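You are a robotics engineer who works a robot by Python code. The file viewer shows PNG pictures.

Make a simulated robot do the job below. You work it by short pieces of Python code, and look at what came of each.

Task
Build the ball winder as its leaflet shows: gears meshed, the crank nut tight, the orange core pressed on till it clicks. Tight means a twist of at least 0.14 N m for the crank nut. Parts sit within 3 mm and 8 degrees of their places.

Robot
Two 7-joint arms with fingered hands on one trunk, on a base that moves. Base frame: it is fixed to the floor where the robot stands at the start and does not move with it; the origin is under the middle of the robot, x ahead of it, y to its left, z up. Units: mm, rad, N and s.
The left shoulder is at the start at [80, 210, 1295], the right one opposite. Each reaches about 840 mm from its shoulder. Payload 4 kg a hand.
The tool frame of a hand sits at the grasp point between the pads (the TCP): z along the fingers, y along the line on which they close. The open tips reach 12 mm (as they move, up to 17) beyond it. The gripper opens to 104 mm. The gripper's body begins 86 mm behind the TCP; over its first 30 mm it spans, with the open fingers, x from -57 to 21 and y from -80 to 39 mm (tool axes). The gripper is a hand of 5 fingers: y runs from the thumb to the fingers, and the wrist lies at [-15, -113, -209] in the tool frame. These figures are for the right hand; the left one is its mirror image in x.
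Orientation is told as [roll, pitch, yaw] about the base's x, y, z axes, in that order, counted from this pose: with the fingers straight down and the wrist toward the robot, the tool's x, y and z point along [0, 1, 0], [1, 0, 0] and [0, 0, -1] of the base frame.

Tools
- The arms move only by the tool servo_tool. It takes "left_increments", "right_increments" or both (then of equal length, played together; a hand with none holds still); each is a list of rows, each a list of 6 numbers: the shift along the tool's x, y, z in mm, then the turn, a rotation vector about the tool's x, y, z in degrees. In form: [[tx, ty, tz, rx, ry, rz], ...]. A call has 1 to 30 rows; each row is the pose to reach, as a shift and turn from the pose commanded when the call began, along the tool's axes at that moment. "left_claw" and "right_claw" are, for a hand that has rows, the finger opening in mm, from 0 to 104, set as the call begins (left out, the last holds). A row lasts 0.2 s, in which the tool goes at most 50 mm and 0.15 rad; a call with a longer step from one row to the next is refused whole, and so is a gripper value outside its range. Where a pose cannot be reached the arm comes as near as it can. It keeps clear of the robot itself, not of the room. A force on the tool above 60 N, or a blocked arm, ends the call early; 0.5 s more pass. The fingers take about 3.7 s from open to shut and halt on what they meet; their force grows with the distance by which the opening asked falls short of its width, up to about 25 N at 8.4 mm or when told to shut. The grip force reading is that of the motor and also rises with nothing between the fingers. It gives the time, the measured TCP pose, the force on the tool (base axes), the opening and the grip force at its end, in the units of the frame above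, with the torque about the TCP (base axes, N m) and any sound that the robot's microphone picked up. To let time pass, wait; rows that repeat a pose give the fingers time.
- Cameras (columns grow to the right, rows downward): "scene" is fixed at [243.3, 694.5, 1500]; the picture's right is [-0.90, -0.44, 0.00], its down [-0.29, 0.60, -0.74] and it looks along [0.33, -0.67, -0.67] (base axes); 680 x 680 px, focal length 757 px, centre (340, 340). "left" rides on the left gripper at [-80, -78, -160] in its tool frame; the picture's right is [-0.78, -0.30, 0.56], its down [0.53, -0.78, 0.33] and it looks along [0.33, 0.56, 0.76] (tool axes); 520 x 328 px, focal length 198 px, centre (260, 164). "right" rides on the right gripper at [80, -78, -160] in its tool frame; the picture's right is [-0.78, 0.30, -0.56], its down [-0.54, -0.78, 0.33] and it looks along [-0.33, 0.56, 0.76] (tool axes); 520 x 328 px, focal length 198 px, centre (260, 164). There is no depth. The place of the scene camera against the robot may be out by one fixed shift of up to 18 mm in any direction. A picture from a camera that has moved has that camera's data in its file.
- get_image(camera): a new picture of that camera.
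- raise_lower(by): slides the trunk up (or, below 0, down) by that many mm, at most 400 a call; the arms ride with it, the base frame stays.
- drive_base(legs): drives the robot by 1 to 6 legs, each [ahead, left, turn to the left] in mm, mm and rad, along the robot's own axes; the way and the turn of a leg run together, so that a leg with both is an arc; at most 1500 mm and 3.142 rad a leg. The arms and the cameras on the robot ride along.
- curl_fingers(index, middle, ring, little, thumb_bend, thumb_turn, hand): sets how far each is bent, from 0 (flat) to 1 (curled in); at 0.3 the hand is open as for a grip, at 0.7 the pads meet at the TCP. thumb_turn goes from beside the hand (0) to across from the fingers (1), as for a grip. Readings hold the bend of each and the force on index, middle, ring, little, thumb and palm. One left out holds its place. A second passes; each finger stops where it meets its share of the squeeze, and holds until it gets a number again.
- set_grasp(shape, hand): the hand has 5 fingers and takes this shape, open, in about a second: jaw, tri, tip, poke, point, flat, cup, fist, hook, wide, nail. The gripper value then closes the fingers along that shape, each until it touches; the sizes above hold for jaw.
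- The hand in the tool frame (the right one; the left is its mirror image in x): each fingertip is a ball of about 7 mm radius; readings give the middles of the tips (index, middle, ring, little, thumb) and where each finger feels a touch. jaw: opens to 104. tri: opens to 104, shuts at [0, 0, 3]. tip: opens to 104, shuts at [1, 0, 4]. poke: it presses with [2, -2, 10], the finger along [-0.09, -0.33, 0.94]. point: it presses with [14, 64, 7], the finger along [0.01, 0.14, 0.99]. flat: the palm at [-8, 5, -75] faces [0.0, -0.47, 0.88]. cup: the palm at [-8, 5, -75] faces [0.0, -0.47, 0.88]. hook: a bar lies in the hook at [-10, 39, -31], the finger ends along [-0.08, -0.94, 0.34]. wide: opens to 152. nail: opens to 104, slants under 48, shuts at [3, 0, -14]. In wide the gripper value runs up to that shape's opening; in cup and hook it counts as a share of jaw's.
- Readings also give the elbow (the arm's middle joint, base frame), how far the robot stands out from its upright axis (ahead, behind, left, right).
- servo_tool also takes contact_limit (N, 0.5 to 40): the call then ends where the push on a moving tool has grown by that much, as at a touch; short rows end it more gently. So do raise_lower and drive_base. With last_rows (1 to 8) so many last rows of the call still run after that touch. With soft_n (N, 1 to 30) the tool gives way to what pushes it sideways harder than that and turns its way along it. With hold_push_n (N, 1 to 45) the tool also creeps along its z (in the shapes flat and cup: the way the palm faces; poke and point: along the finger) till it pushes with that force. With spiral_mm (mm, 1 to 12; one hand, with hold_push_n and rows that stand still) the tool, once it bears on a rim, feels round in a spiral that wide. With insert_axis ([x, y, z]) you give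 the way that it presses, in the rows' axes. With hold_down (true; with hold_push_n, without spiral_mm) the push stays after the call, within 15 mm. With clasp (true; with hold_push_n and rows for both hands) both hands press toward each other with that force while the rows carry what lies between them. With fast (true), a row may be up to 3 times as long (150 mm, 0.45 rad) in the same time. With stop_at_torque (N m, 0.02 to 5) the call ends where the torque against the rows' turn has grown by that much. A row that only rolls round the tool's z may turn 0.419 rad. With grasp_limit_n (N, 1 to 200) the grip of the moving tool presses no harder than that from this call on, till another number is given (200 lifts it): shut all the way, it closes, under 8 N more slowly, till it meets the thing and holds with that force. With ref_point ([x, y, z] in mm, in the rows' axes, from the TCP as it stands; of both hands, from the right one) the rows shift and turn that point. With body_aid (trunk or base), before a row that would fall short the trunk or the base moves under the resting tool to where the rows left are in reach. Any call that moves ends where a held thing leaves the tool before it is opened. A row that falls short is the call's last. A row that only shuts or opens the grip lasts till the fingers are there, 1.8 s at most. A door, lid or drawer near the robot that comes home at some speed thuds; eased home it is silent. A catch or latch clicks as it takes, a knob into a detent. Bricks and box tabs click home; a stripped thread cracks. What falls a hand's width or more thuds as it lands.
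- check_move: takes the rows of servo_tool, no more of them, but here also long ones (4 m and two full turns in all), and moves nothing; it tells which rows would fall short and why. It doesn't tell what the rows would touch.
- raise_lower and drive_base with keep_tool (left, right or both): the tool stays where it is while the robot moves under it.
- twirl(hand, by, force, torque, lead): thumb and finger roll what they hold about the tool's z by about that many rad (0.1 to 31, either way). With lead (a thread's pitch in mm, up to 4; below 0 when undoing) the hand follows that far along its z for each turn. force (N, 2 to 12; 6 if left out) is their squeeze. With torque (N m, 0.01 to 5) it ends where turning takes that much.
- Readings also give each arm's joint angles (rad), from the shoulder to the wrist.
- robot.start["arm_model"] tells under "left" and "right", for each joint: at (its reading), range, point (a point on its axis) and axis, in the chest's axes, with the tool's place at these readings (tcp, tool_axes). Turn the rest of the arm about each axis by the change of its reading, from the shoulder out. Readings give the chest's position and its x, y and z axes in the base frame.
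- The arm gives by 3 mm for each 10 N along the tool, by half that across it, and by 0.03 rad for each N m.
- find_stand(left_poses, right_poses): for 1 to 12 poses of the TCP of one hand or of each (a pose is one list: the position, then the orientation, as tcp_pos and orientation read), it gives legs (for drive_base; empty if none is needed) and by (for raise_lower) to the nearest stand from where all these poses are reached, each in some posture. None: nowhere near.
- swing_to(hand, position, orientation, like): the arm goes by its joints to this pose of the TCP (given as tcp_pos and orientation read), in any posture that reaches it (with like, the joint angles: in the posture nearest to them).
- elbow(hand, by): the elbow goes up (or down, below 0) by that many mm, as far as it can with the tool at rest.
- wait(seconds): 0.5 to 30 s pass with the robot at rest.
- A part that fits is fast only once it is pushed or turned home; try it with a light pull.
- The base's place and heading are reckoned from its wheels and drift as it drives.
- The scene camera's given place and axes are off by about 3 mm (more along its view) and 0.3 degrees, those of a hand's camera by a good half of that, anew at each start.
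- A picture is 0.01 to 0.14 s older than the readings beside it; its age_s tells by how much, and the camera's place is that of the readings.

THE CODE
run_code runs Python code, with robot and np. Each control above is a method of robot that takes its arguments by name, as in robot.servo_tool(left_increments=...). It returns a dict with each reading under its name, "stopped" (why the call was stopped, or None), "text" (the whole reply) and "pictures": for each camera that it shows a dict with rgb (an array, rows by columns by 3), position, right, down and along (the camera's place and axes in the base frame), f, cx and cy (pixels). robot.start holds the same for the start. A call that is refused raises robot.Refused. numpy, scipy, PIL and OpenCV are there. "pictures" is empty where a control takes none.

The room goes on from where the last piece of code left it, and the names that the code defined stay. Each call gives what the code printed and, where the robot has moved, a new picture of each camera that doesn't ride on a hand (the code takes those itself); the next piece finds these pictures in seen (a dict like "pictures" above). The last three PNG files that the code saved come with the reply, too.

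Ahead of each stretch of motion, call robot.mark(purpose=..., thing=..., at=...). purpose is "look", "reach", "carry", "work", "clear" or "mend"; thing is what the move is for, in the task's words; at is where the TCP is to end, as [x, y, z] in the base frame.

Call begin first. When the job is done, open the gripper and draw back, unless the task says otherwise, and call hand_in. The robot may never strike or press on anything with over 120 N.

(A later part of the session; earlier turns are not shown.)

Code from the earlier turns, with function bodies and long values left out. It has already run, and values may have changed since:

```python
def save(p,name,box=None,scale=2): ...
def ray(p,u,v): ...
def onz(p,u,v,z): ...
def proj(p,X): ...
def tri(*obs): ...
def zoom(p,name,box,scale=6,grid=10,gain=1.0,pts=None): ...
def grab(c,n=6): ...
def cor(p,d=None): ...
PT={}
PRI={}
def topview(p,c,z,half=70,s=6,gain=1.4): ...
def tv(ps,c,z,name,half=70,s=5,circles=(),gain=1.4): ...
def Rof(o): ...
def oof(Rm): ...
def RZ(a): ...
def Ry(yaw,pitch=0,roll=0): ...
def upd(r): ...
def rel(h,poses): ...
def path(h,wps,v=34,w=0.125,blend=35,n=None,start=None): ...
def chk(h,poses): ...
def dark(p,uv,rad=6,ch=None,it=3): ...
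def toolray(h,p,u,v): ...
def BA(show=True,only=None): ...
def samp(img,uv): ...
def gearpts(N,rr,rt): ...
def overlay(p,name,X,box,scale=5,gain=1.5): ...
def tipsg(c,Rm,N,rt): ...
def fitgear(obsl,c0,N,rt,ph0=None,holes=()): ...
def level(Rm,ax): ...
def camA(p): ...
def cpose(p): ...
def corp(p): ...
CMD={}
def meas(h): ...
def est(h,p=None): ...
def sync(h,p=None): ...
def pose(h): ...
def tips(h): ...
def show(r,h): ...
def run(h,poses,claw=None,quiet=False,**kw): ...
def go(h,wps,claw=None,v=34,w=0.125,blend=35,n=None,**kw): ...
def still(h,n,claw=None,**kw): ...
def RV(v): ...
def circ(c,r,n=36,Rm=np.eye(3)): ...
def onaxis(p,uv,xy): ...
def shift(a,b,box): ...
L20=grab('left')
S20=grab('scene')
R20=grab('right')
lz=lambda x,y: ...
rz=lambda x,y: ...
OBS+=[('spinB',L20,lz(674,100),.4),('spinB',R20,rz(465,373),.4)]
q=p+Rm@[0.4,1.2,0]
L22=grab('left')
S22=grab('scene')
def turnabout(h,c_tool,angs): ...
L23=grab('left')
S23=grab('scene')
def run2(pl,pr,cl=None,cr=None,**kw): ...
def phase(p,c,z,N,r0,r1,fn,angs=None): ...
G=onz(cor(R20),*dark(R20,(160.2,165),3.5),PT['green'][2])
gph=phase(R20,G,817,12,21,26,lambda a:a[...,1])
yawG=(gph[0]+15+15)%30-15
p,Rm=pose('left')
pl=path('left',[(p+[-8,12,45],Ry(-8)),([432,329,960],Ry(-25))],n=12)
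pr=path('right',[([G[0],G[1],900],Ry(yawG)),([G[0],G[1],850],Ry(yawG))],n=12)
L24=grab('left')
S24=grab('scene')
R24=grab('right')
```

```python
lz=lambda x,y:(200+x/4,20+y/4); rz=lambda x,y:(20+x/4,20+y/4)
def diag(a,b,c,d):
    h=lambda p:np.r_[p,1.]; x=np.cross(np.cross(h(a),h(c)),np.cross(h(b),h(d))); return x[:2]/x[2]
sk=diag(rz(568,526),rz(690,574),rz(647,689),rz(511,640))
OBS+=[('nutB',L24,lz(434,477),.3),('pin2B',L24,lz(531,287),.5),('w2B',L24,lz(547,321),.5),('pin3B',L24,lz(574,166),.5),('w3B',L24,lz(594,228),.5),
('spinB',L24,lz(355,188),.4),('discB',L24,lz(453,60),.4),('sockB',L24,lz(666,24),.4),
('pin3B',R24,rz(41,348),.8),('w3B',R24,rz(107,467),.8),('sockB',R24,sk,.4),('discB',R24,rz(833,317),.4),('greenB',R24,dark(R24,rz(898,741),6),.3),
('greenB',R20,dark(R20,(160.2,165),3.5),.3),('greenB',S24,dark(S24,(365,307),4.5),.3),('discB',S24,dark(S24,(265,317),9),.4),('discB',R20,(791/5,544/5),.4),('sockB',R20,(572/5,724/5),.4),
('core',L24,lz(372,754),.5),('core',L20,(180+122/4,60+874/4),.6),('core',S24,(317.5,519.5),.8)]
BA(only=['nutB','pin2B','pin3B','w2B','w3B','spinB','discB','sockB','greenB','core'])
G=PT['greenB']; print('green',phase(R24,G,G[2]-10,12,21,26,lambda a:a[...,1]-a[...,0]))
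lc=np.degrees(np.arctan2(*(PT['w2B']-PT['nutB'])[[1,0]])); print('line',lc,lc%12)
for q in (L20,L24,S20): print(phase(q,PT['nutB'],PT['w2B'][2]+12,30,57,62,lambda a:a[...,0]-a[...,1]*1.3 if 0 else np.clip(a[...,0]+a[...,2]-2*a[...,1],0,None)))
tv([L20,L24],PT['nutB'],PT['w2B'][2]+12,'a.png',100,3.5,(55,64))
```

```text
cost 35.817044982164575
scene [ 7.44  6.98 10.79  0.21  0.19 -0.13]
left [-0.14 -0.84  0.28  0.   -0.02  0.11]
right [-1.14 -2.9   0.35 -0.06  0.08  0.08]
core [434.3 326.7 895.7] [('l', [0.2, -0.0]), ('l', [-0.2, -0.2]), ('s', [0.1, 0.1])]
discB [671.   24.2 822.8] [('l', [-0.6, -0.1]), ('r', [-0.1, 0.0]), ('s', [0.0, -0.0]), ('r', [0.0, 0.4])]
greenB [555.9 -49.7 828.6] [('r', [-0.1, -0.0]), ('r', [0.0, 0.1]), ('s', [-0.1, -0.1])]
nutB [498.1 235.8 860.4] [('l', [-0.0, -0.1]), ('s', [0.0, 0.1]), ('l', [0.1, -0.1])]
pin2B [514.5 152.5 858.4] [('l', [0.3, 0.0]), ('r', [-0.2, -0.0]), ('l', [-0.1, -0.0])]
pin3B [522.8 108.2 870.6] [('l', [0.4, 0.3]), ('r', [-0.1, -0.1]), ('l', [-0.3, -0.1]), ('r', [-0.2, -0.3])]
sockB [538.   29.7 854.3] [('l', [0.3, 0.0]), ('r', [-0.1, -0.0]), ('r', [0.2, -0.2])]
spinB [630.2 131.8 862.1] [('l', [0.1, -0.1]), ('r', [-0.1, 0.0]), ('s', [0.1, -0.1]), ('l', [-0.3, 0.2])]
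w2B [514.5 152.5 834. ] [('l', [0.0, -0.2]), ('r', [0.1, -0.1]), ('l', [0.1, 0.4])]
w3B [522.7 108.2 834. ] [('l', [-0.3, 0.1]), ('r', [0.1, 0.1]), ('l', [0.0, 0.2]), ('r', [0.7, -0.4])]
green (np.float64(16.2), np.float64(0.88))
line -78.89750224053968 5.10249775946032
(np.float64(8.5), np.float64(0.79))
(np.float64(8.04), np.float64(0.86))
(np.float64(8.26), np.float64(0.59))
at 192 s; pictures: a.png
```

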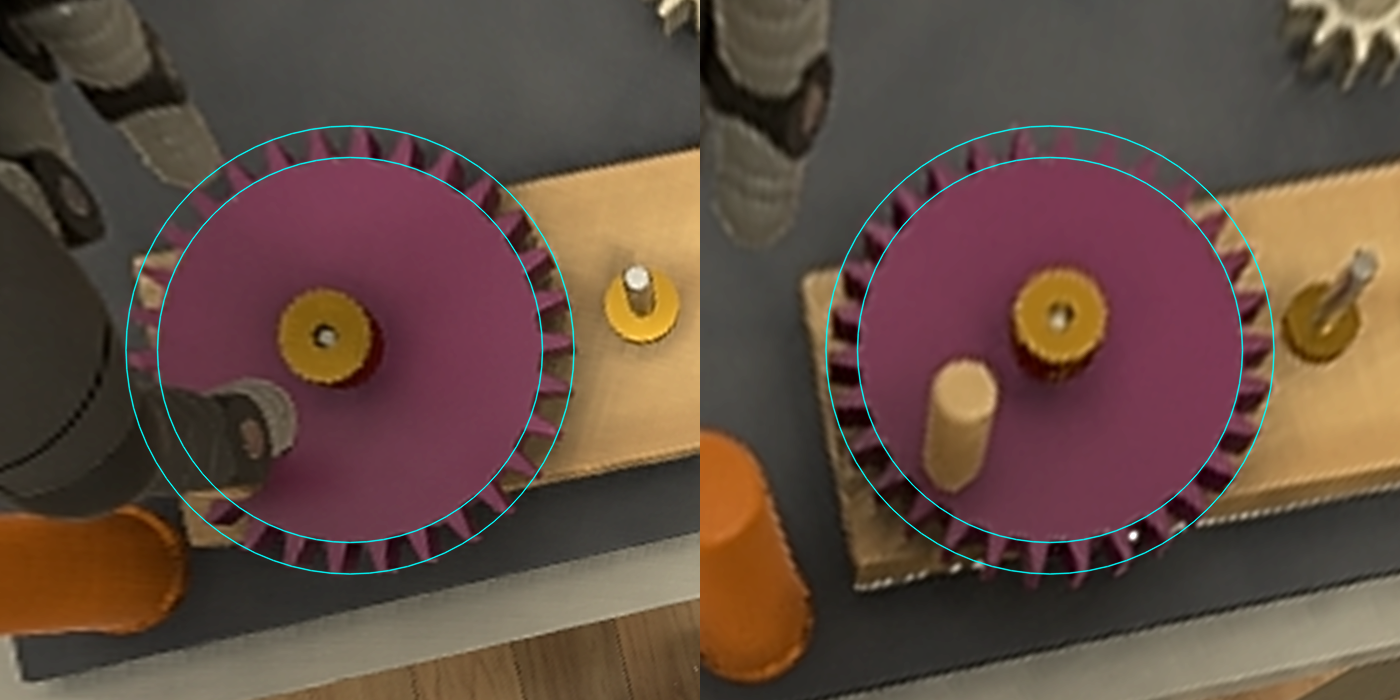

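```python
sync('right',R24); Rg=Ry(1.2); t=G-Rg@[0,-0.5,0]
r=go('right',[([t[0],t[1],830],Rg),([t[0],t[1],818],Rg)],v=4.5,blend=3,contact_limit=1.5,claw=64)
R25=grab('right'); X=onz(cor(R25),*dark(R25,proj(cor(R25),G),6),G[2]); p,Rc=cpose(R25); print(X,Rc.T@(X-p),Rc.T@(G-p))
zoom(R25,'r.png',(200,150,300,260),8,10,1.6)
```

```text
t 194.2 stopped stopped in row 10 (right hand): the force on the tool changed by as much as was asked; the commanded pose now lies on the row's line, as far along as the tool got EST [557.3 -49.2 820.5] [0.09 0.02 1.01] CMD [557.3 -49.2 820.5] [0.09 0.02 1.01]
{'_tcp_pos': [558.2, -48.6, 819.3], '_force': [-0.4, 0.6, 0.3], '_moment': [-0.02, 0.01, 0.02], '_width': 66.6, '_grasp_force': 0.1, '_finger forces': [0.0, 0.0, 0.0, 0.0, 0.0, 0.0], '_fingertips': [[0.2, 39.1, 3.9], [-9.5, -2.8, -47.3], [-25.1, -7.0, -55.0], [-36.0, -8.0, -61.6], [0.0, -40.3, 3.2]], '_joint angles': [-0.141, 0.386, -0.347, 1.206, -0.185, -0.997, 0.539]} {}
[555.67295597 -48.83131267 828.61461436] [ 0.57675495 -1.25555213 -7.76122928] [-0.27043641 -1.00804068 -7.76251801]
at 194 s; pictures: scene, r.png
```

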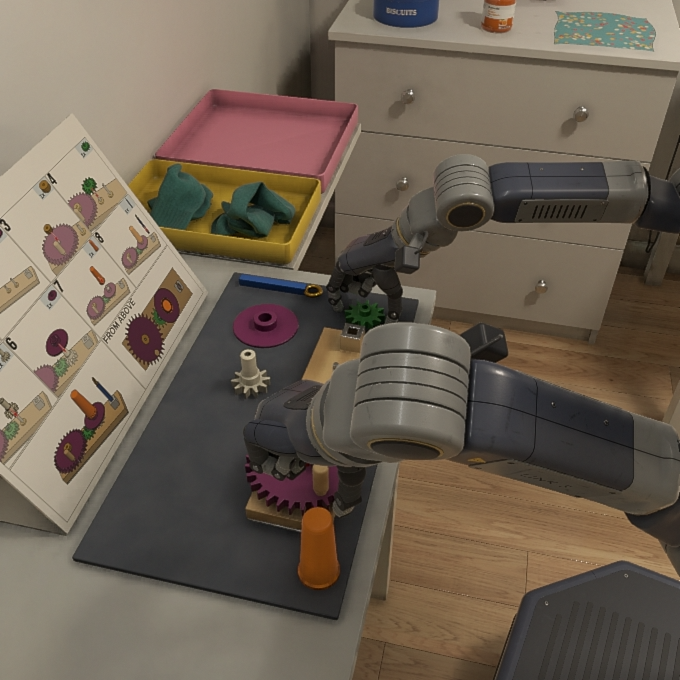

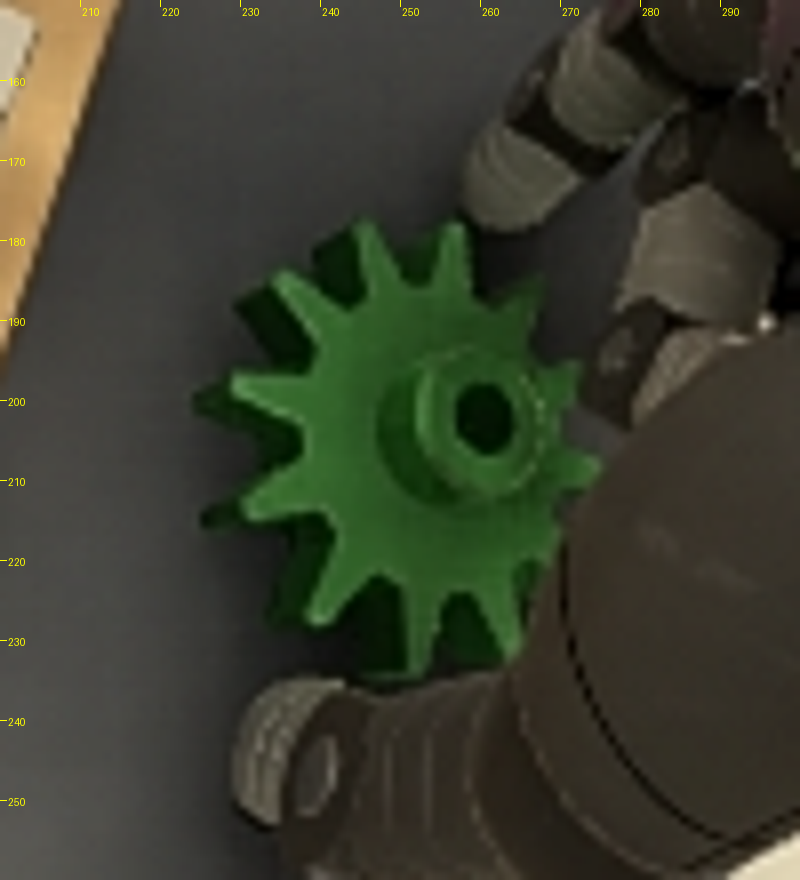

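```python
OBS.append(('greenB',R25,dark(R25,proj(cor(R25),G),6),.3))
p,Rm=pose('right')
r=run('right',[(p+[-0.3,0,0.7],Rm)]*6,claw=25,grasp_limit_n=9)
R26=grab('right'); X=onz(cor(R26),*dark(R26,proj(cor(R26),G),6),G[2]); p,Rc=cpose(R26); print(X,Rc.T@(X-p),phase(R26,X,G[2]-10,12,21,26,lambda a:a[...,1]-a[...,0]))
zoom(R26,'r.png',(200,150,300,260),8,10,1.6)
```

```text
t 196.3 stopped None EST [556.2 -49.2 821.1] [-0.06  0.13  1.6 ] CMD [557.  -49.2 821.2] [0.09 0.02 1.01]
{'_tcp_pos': [556.3, -48.8, 821.3], '_force': [0.6, -0.3, 0.0], '_mean force': [-0.01, -0.11, -0.02], '_moment': [0.02, -0.02, 0.01], '_width': 37.1, '_grasp_force': 8.9, '_finger forces': [11.2, 0.1, 0.0, 0.0, 13.6, 0.1], '_fingertips': [[0.3, 24.1, 5.0], [-8.8, -2.7, -59.1], [-25.4, -5.7, -64.9], [-38.1, -5.3, -70.1], [0.6, -28.6, 2.7]], '_touch': [[0.2, 22.3, 2.8], None, None, None, [0.0, -27.1, 2.4]], '_joint angles': [-0.138, 0.382, -0.347, 1.213, -0.18, -0.997, 0.525]} {}
[554.06224213 -47.98065688 828.61461436] [ 1.46891862 -2.05336138 -7.59267741] (np.float64(17.68), np.float64(0.49))
at 196 s; pictures: scene, r.png
```

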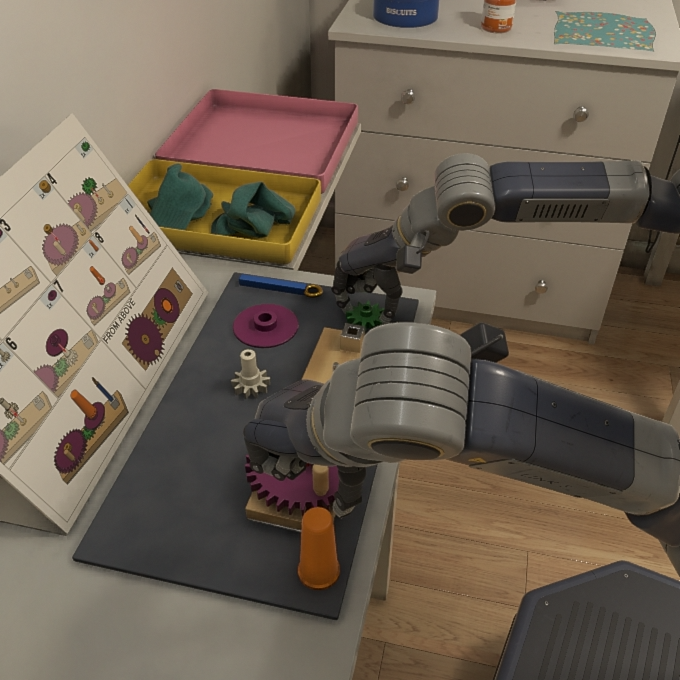

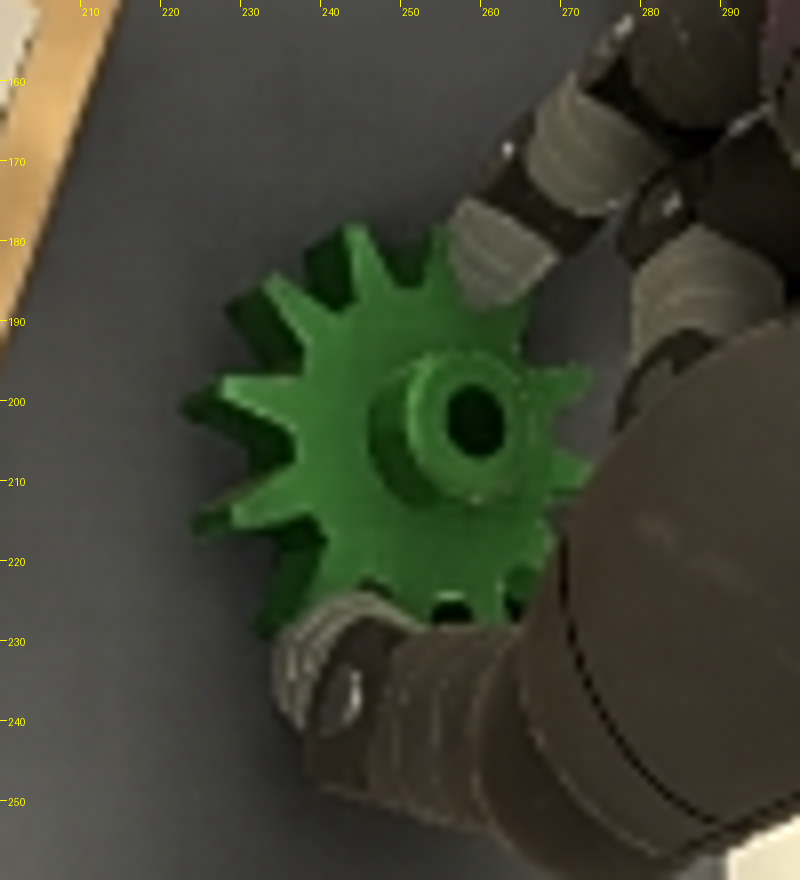

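```python
BA(show=False)
hg=np.array([1.0,-2.2,-7.6]); Rt=Ry(2.7); P2=PT['pin2B']; t=P2-Rt@hg
robot.mark(purpose='carry',thing='green gear',at=[round(t[0]),round(t[1]),848])
p,Rm=pose('right')
r=go('right',[([p[0],p[1],908],Rm),([t[0],t[1],910],Rt),([t[0],t[1],888],Rt)],v=28,blend=35)
R27=grab('right');L27=grab('left')
p,Rc=cpose(R27); H=p+Rc@hg; print(H,P2,dark(R26,(259.5,202.5),6),dark(R27,(259.5,202.5),6))
overlay(R27,'r.png',np.vstack([circ(PT['w2B'],11),circ(PT['w3B'],11),PT['pin3B'],PT['nutB'],P2]),(140,130,310,270),7)
overlay(L27,'l.png',np.vstack([H,P2]),(290,50,370,120),12)
```

```text
t 199.6 stopped None EST [514.9 150.5 887.9] [-0.17 -0.28  2.99] CMD [516.8 151.6 888. ] [0.  0.  2.7]
{'_tcp_pos': [514.6, 150.6, 886.9], '_force': [1.1, 0.0, 0.6], '_moment': [0.0, 0.01, 0.02], '_width': 37.1, '_grasp_force': 8.8, '_finger forces': [11.0, 0.1, 0.1, 0.1, 13.9, 0.0], '_fingertips': [[0.3, 24.1, 5.0], [-9.5, -1.7, -59.0], [-25.2, -4.4, -66.1], [-36.8, -5.1, -71.1], [0.6, -28.6, 2.7]], '_touch': [[-0.1, 21.4, 4.3], None, None, None, [0.1, -27.8, 2.8]], '_joint angles': [-0.599, 0.695, -0.424, 1.007, -0.257, -1.258, 0.963]} {}
[512.74863364 151.33896129 895.8049444 ] [514.51203307 152.46588914 858.23630744] [259.51534177 202.6686681 ] [259.52718224 202.63112557]
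at 200 s; pictures: scene, r.png, l.png
```

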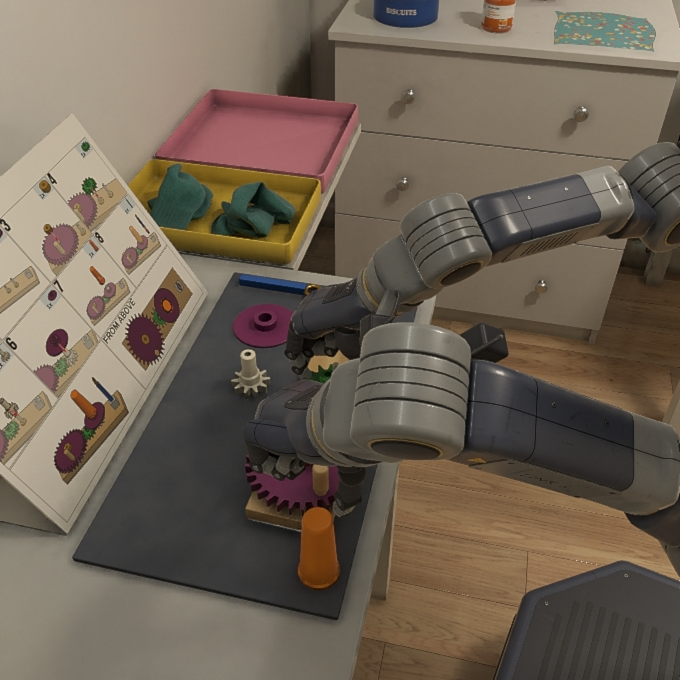

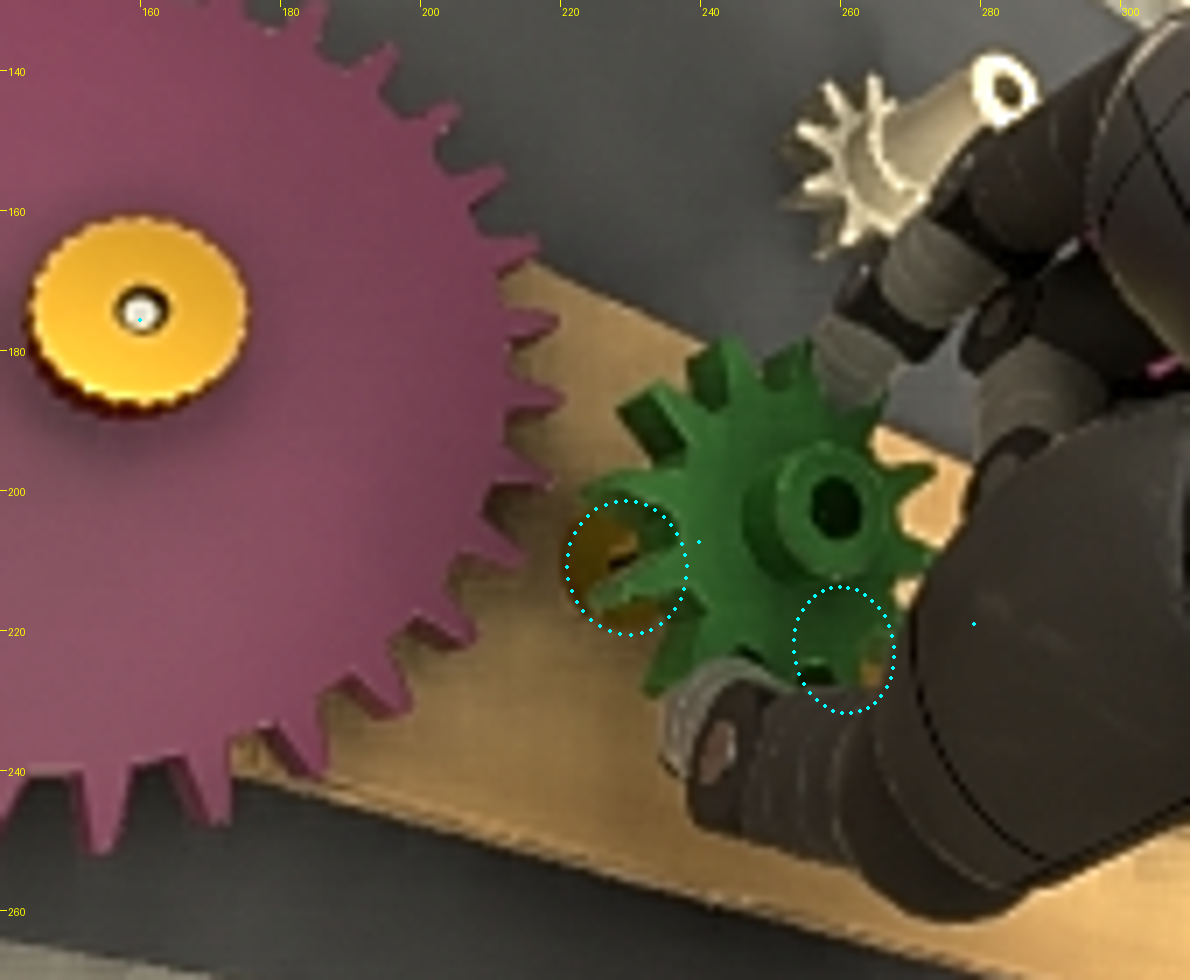

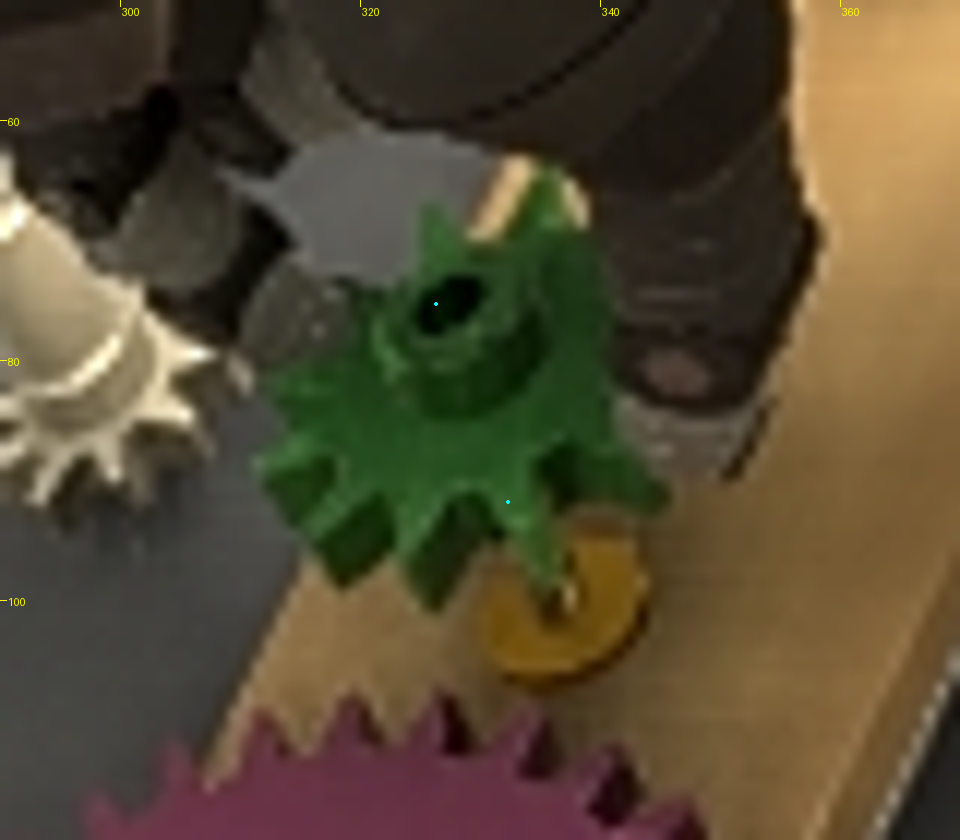

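```python
print(shift(L24,L27,(280,120,350,190)),L27['position'],L24['position'])
sh=shift(L24,L27,(280,120,350,190))[0]
OBS+=[('nutB',R27,(160.1,174.3),.3),('spinB',R27,(140+1007/7,130+90/7),.4),('g27',R27,(259.53,202.63),.3),('g27',L27,(327.4,75.4),.3),
('w2B',L27,np.array(lz(547,321))+sh,.4),('nutB',L27,np.array(lz(434,477))+sh,.3),('pin2B',L27,np.array(lz(531,287))+sh,.5),('w2B',R27,(140+622/7,130+565/7),.8)]
PRI['g27']=(H.copy(),np.array([5,5,.7]))
BA(only=['g27','pin2B','nutB','w2B','greenB','spinB'])
print(phase(R27,PT['g27'],PT['g27'][2]-10,12,21,26,lambda a:a[...,1]-a[...,0],np.arange(30,150,.5)),phase(R27,PT['nutB'],PT['w2B'][2]+12,30,57,62,lambda a:np.clip(a[...,0]+a[...,2]-2*a[...,1],0,None),np.arange(-115,-43,.25)))
```

```text
(array([0.1 , 0.12], dtype=float32), 0.957) [ 326.5  289.4 1120.2] [ 326.6  289.2 1120.3]
cost 40.37297686758659
scene [ 6.95  6.57 10.17  0.19  0.23 -0.09]
left [-0.17 -0.91  0.05  0.01 -0.02  0.15]
right [-0.58 -2.04 -0.01 -0.06  0.07  0.14]
g27 [511.9 150.7 895.7] [('r', [-0.0, 0.1]), ('l', [-0.1, -0.1])]
greenB [555.6 -50.2 828.2] [('r', [-0.2, -0.0]), ('r', [0.1, 0.2]), ('s', [0.0, -0.1]), ('r', [0.1, -0.0])]
nutB [498.2 235.8 860.3] [('l', [-0.0, -0.2]), ('s', [-0.0, 0.1]), ('l', [0.0, -0.1]), ('r', [-0.1, 0.2]), ('l', [-0.1, -0.1])]
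pin2B [514.3 152.3 858.4] [('l', [0.3, 0.1]), ('r', [-0.2, -0.0]), ('l', [-0.1, -0.0]), ('l', [-0.2, -0.0])]
spinB [630.2 131.5 862. ] [('l', [0.0, -0.1]), ('r', [-0.1, -0.0]), ('s', [0.0, -0.1]), ('l', [-0.3, 0.3]), ('r', [0.1, 0.2])]
w2B [514.2 152.3 833.9] [('l', [0.1, -0.1]), ('r', [0.1, -0.1]), ('l', [0.1, 0.4]), ('l', [0.0, 0.4]), ('r', [0.9, -0.6])]
(np.float64(19.48), np.float64(0.83)) (np.float64(8.5), np.float64(0.95))
at 200 s; pictures: none, as the robot has not moved
```

```python
p,Rc=cpose(R27); hg=Rc.T@(PT['g27']-p); P2=PT['pin2B']
p,Rm=pose('right'); Rn=RZ(-2)@Rm
r=go('right',[(p+[2.4,1.6,-11],Rn)],v=5)
R28=grab('right');L28=grab('left')
p,Rc=cpose(R28); H=p+Rc@hg; ul=dark(L28,proj(corp(L27),H),4,ch=1); print(H,P2,ul,proj(corp(L27),H),onz(corp(L27),*ul,H[2]))
```

```text
t 200.7 stopped None EST [518.  152.2 877.1] [-0.21  0.04  1.31] CMD [519.2 153.2 877. ] [0.  0.  0.7]
{'_tcp_pos': [518.0, 153.1, 876.1], '_force': [-0.3, -1.3, -1.1], '_moment': [-0.03, 0.0, 0.03], '_width': 37.1, '_grasp_force': 9.2, '_finger forces': [11.0, 0.0, 0.1, 0.0, 13.8, 0.1], '_fingertips': [[0.3, 24.1, 5.0], [-9.5, -1.7, -59.0], [-25.2, -4.4, -66.1], [-36.8, -5.1, -71.1], [0.6, -28.6, 2.7]], '_touch': [[0.4, 21.9, 4.1], None, None, None, [0.2, -27.3, 3.3]], '_joint angles': [-0.616, 0.712, -0.419, 0.944, -0.267, -1.239, 1.011]} {}
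[514.88763983 152.23883744 884.90415069] [514.28526078 152.27232053 858.41039291] [327.17097701  80.59770115] [327.24688731  80.76833169] [515.18926617 152.01357436 884.90415069]
at 201 s; pictures: scene
```

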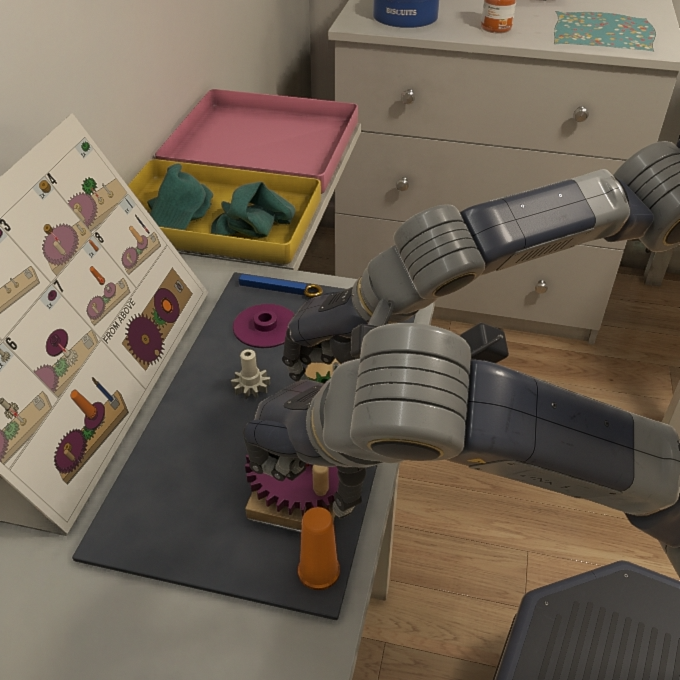

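```python
p,Rm=pose('right'); q=p+[-0.6,0.1,0]
r=go('right',[(q+[0,0,-2],Rm),([q[0],q[1],845],Rm)],v=2.6,blend=1,contact_limit=2.5)
R29=grab('right');L29=grab('left')
p,Rc=cpose(R29); H=p+Rc@hg; print(H,dark(R29,(259.5,202.5),6))
zoom(R29,'r.png',(190,150,300,260),8,10,1.6);zoom(L29,'l.png',(290,50,370,130),10,10,1.6)
```

```text
t 204.1 stopped stopped in row 14 (right hand): the force on the tool changed by as much as was asked; the commanded pose now lies on the row's line, as far along as the tool got EST [518.3 153.7 848.7] [-0.23  0.01  1.35] CMD [518.3 153.7 848.7] [-0.23  0.01  1.35]
{'_tcp_pos': [517.4, 153.8, 848.7], '_force': [0.0, -1.5, 0.1], '_moment': [-0.01, 0.03, 0.0], '_width': 37.0, '_grasp_force': 8.6, '_finger forces': [11.3, 0.0, 0.1, 0.0, 13.7, 0.0], '_fingertips': [[0.3, 24.1, 5.0], [-9.5, -1.7, -59.0], [-25.2, -4.4, -66.1], [-36.8, -5.1, -71.1], [-0.8, -29.3, 3.6]], '_touch': [[0.3, 22.0, 4.0], None, None, None, [0.6, -27.4, 2.7]], '_joint angles': [-0.628, 0.703, -0.424, 0.86, -0.284, -1.159, 1.052]} {}
[515.48713302 154.03371798 856.15702918] [259.4423676  198.17679128]
at 204 s; pictures: scene, r.png, l.png
```

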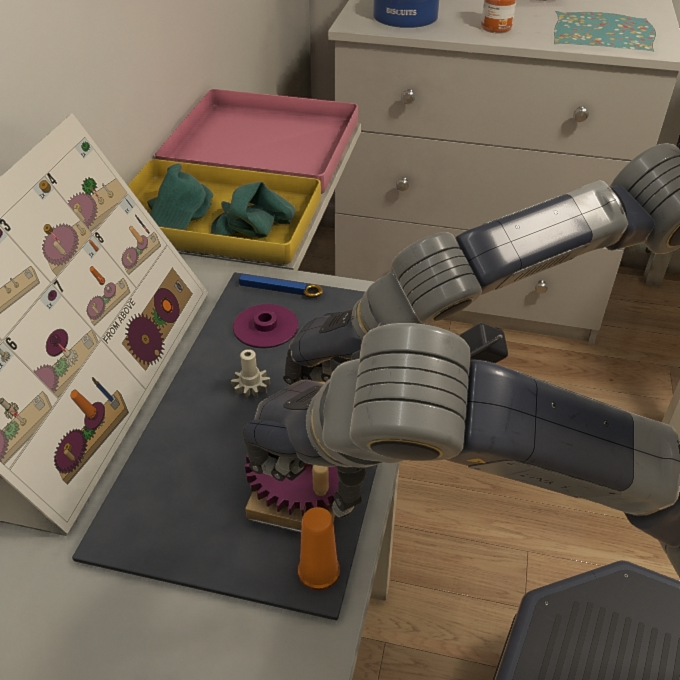

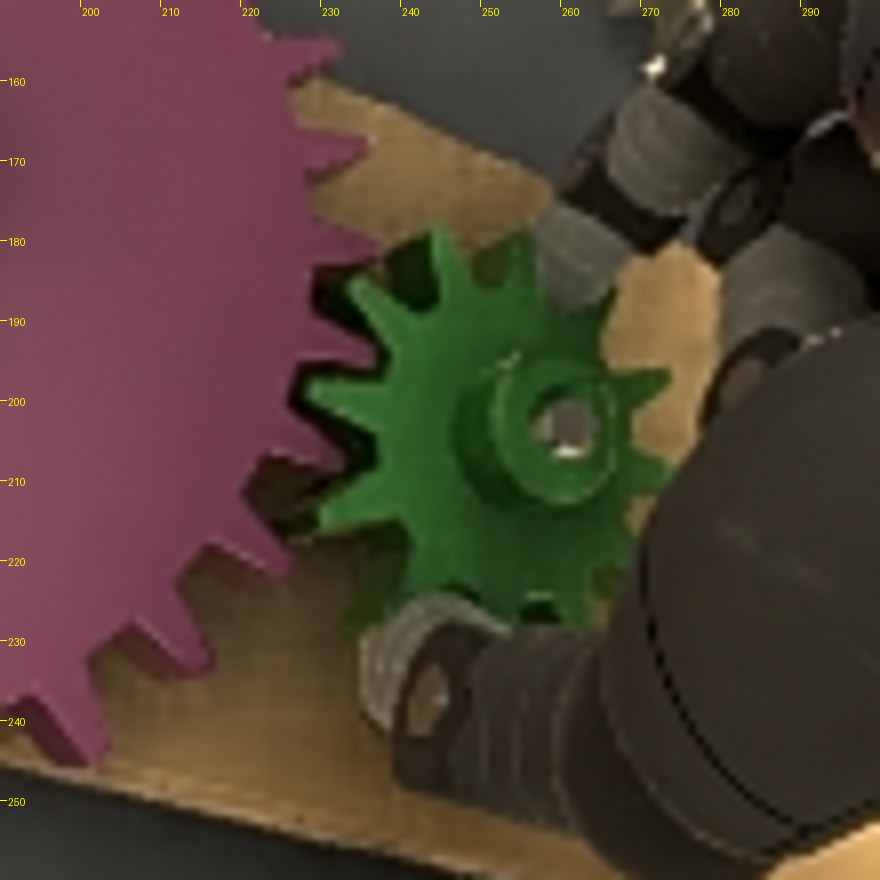

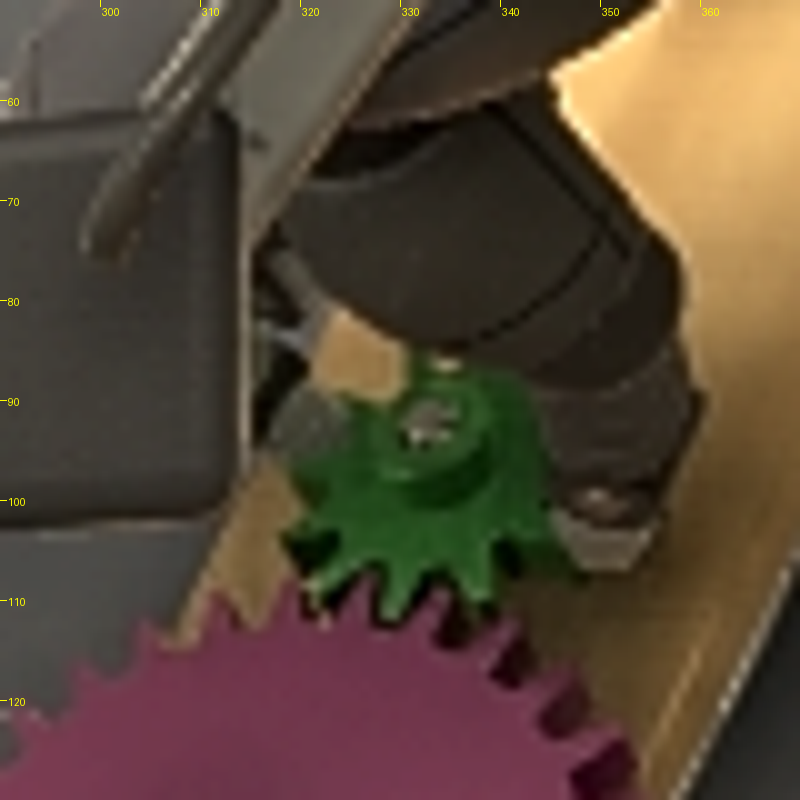

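```python
robot.mark(purpose='clear',thing='green gear',at=[518,153,905])
p,Rm=pose('right')
r=run('right',[(p+[-0.3,-0.5,0],Rm)]*2+[(p+[0,0,z],Rm) for z in (2,8,20,36,50,57)],claw=60)
R30=grab('right')
SP=PT['spinB']; robot.mark(purpose='reach',thing='white spindle gear',at=[round(SP[0]),round(SP[1]),854])
r=upd(robot.set_grasp(shape='tri',hand='right')); sync('right')
Rs=Ry(20); t=SP-Rs@[0,1.3,0]
wps=[([t[0],t[1],905],Rs),([t[0],t[1],880],Rs)]
chk('right',path('right',wps+[([t[0],t[1],854],Rs)]))
```

```text
t 206.8 stopped None EST [517.4 153.  905.8] [-0.24  0.05  1.29] CMD [518.3 153.7 905.7] [-0.23  0.01  1.35]
{'_tcp_pos': [517.7, 153.2, 905.3], '_force': [0.2, -0.5, 0.7], '_moment': [0.0, 0.03, 0.0], '_width': 60.1, '_grasp_force': 0.1, '_finger forces': [0.0, 0.0, 0.0, 0.1, 0.0, 0.1], '_fingertips': [[0.0, 36.4, 4.2], [-9.7, -3.8, -46.9], [-25.1, -7.5, -54.5], [-37.0, -7.5, -62.4], [-0.4, -38.0, 3.2]], '_joint angles': [-0.613, 0.728, -0.407, 1.014, -0.258, -1.314, 0.969]} {}
every row is in reach
right fingertips at the last pose, as now bent (base frame): [[680.0, 157.0, 849.0], [687.0, 142.0, 849.0], [631.0, 104.0, 908.0], [634.0, 93.0, 915.0], [574.0, 111.0, 851.0]]
at 208 s; pictures: scene
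```

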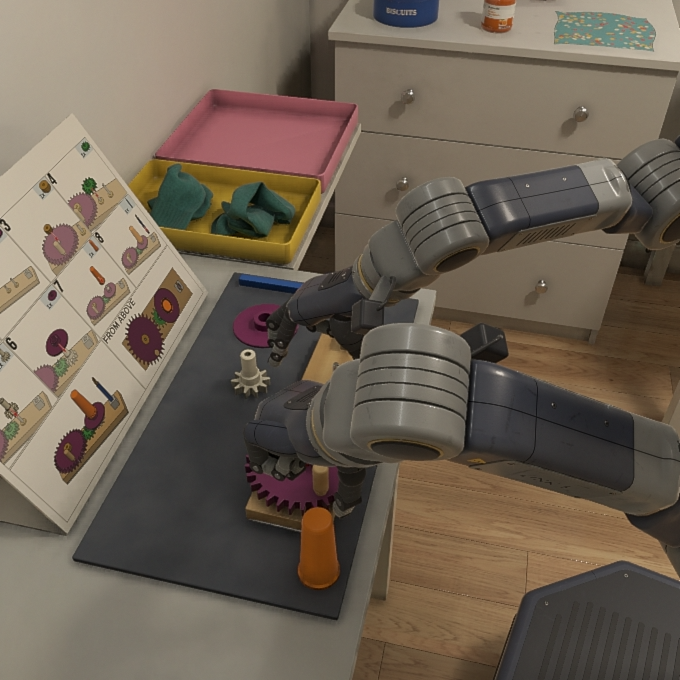

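```python
r=go('right',[([t[0],t[1],905],Rs),([t[0],t[1],882],Rs)],claw=34,n=11)
R31=grab('right');L31=grab('left');S31=grab('scene')
u=dark(R31,proj(cor(R31),SP),6.5); print(u,proj(cor(R31),SP))
OBS.append(('spinB',R31,u,.3)); BA(only=['spinB','pin3B']); SP=PT['spinB']
p,Rc=cpose(R31); print(Rc.T@(SP-p))
gf=lambda a:a[...,1]-a[...,0]
print('green',phase(R30,PT['w2B'],PT['w2B'][2]+12,12,21,26,gf),phase(L31,PT['w2B'],PT['w2B'][2]+12,12,21,26,gf))
wf=lambda a:a.sum(2)
for q in (R24,S31,R20,L20,R31): print(phase(q,SP,818.3,10,17,22,wf))
zoom(R31,'r.png',(190,150,300,260),8,10,1.3);tv([R30,L31],PT['w2B'],PT['w2B'][2]+12,'a.png',60,6,(19,28))
```

```text
t 210.8 stopped None EST [630.6 130.4 882.8] [ 0.18 -0.24 19.59] CMD [629.  131.1 882. ] [ 0.  0. 20.]
{'_tcp_pos': [630.0, 130.1, 881.4], '_force': [0.3, 0.4, -0.2], '_moment': [0.01, -0.02, -0.01], '_width': 34.9, '_grasp_force': 0.1, '_finger forces': [0.0, 0.1, 0.0, 0.0, 0.0, 0.0], '_fingertips': [[10.0, 23.2, 4.2], [-9.8, 25.0, 4.2], [-25.1, -7.5, -54.5], [-35.3, -8.2, -62.1], [0.1, -26.1, 3.1]], '_joint angles': [-0.473, 0.946, -0.347, 0.545, 0.038, -0.853, 0.415]} {}
[245.19487881 204.5268276 ] [244.53631986 205.54879583]
cost 42.05724228585523
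scene [ 6.81  6.05  9.69  0.16  0.24 -0.1 ]
left [-0.15 -0.93 -0.    0.01 -0.02  0.17]
right [-0.75 -1.75 -0.1  -0.07  0.08  0.19]
pin3B [522.5 108.  870.5] [('l', [0.4, 0.4]), ('r', [-0.2, -0.2]), ('l', [-0.3, -0.1]), ('r', [-0.1, -0.5])]
spinB [630.4 131.5 861.9] [('l', [-0.0, -0.2]), ('r', [-0.0, -0.1]), ('s', [-0.1, -0.1]), ('l', [-0.4, 0.3]), ('r', [0.1, 0.0]), ('r', [-0.1, 0.2])]
[ 0.95715814 -0.17362352 21.39581015]
green (np.float64(16.04), np.float64(0.74)) (np.float64(15.83), np.float64(0.75))
(np.float64(31.96), np.float64(0.67))
(np.float64(31.9), np.float64(0.79))
(np.float64(31.21), np.float64(0.79))
(np.float64(31.26), np.float64(0.74))
(np.float64(31.12), np.float64(0.74))
at 211 s; pictures: scene, r.png, a.png
```

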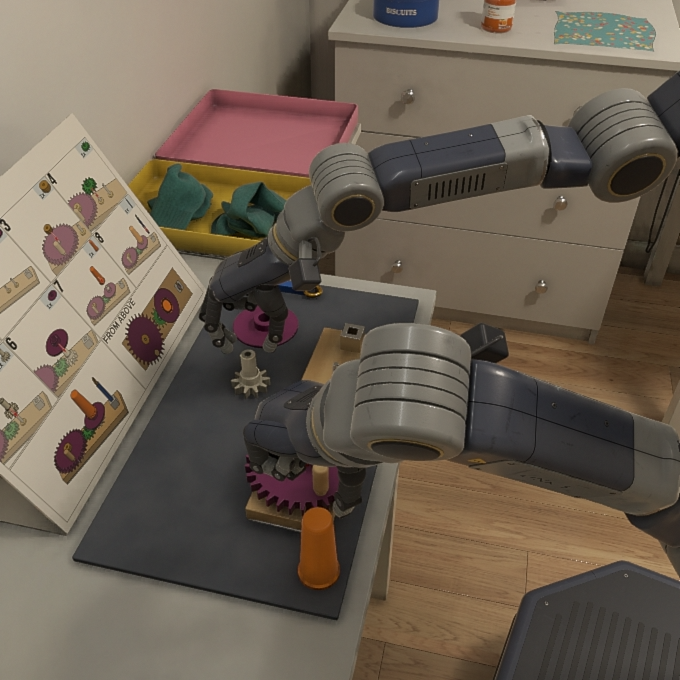

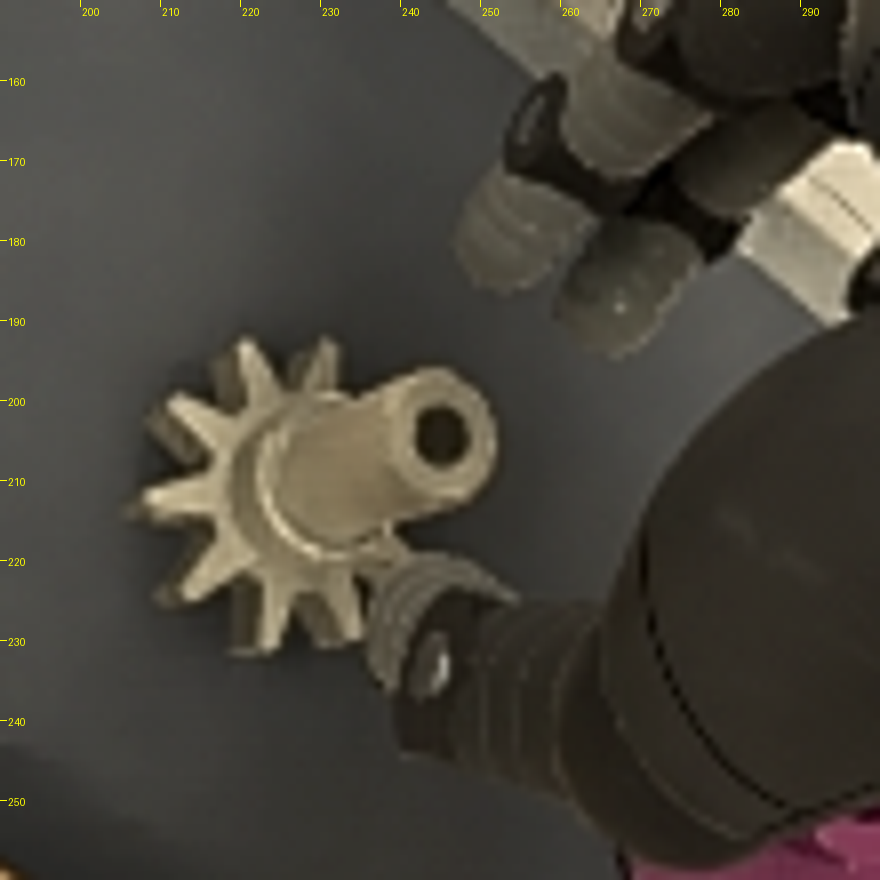

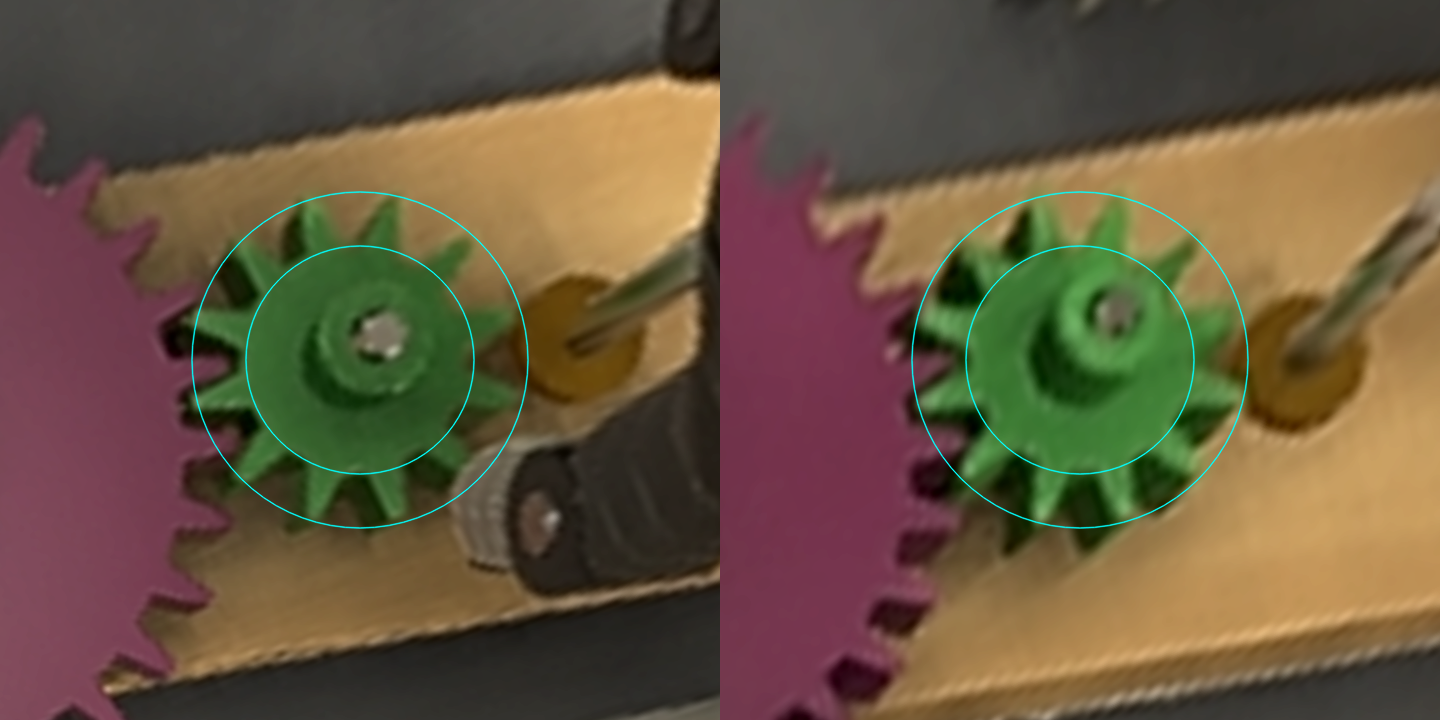

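```python
p,Rm=pose('right'); q=p+Rm@[0.8,-1.3,0]
r=go('right',[([q[0],q[1],852],Rm)],v=9)
R32=grab('right'); u=dark(R32,proj(cor(R32),SP),7); X=onz(cor(R32),*u,SP[2]); p,Rc=cpose(R32); off=Rc.T@(X-p); print(u,X,off)
p,Rm=pose('right'); q=p+Rm@[off[0]*.7,(off[1]-1.3)*.7,0]
r=run('right',[(q,Rm)]*6,claw=0,grasp_limit_n=10)
R33=grab('right');S33=grab('scene');L33=grab('left')
u=dark(R33,proj(cor(R33),SP),7); X=onz(cor(R33),*u,SP[2]); p,Rc=cpose(R33); print(u,X,Rc.T@(X-p))
zoom(R32,'r0.png',(200,160,300,250),8,10,1.3);zoom(R33,'r.png',(200,160,300,250),8,10,1.3)
```

```text
t 212.3 stopped None EST [628.3 130.4 851.6] [ 0.29 -0.23 19.51] CMD [627.5 131.4 852. ] [ 0.  0. 20.]
{'_tcp_pos': [628.9, 130.9, 850.1], '_force': [-0.2, -0.1, -0.4], '_moment': [0.01, -0.01, 0.01], '_width': 34.9, '_grasp_force': 0.0, '_finger forces': [0.0, 0.0, 0.0, 0.0, 0.0, 0.0], '_fingertips': [[10.0, 23.2, 4.2], [-9.8, 25.0, 4.2], [-25.1, -7.5, -54.5], [-35.3, -8.2, -62.1], [0.1, -26.1, 3.1]], '_joint angles': [-0.494, 0.949, -0.349, 0.429, 0.026, -0.747, 0.438]} {}
[262.635671   197.90877802] [629.57241549 130.97005372 861.91053591] [ 0.2843366   1.72313402 -9.78229059]
t 215.1 stopped None EST [628.3 130.4 851.7] [ 0.28 -0.24 19.51] CMD [627.7 131.7 852. ] [ 0.  0. 20.]
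{'_tcp_pos': [628.9, 130.9, 850.2], '_force': [0.3, -0.2, 0.7], '_mean force': [-0.09, -0.08, 0.0], '_moment': [0.0, -0.01, -0.03], '_width': 9.2, '_grasp_force': 9.8, '_finger forces': [4.2, 5.4, 0.0, 0.1, 8.0, 0.1], '_fingertips': [[7.5, 7.5, 3.5], [-9.6, 11.7, 3.7], [-25.2, -5.4, -64.9], [-36.7, -6.1, -70.2], [1.2, -13.2, 2.8]], '_touch': [[5.0, 4.7, 3.8], [-6.9, 7.8, 3.9], None, None, [-2.2, -7.9, 3.4]], '_joint angles': [-0.494, 0.949, -0.349, 0.431, 0.026, -0.747, 0.438]} {}
[263.63334401 188.61973747] [637.54618607 135.91311293 861.91053591] [ 2.30173953 10.87226959 -9.60382715]
at 215 s; pictures: scene, r0.png, r.png
```

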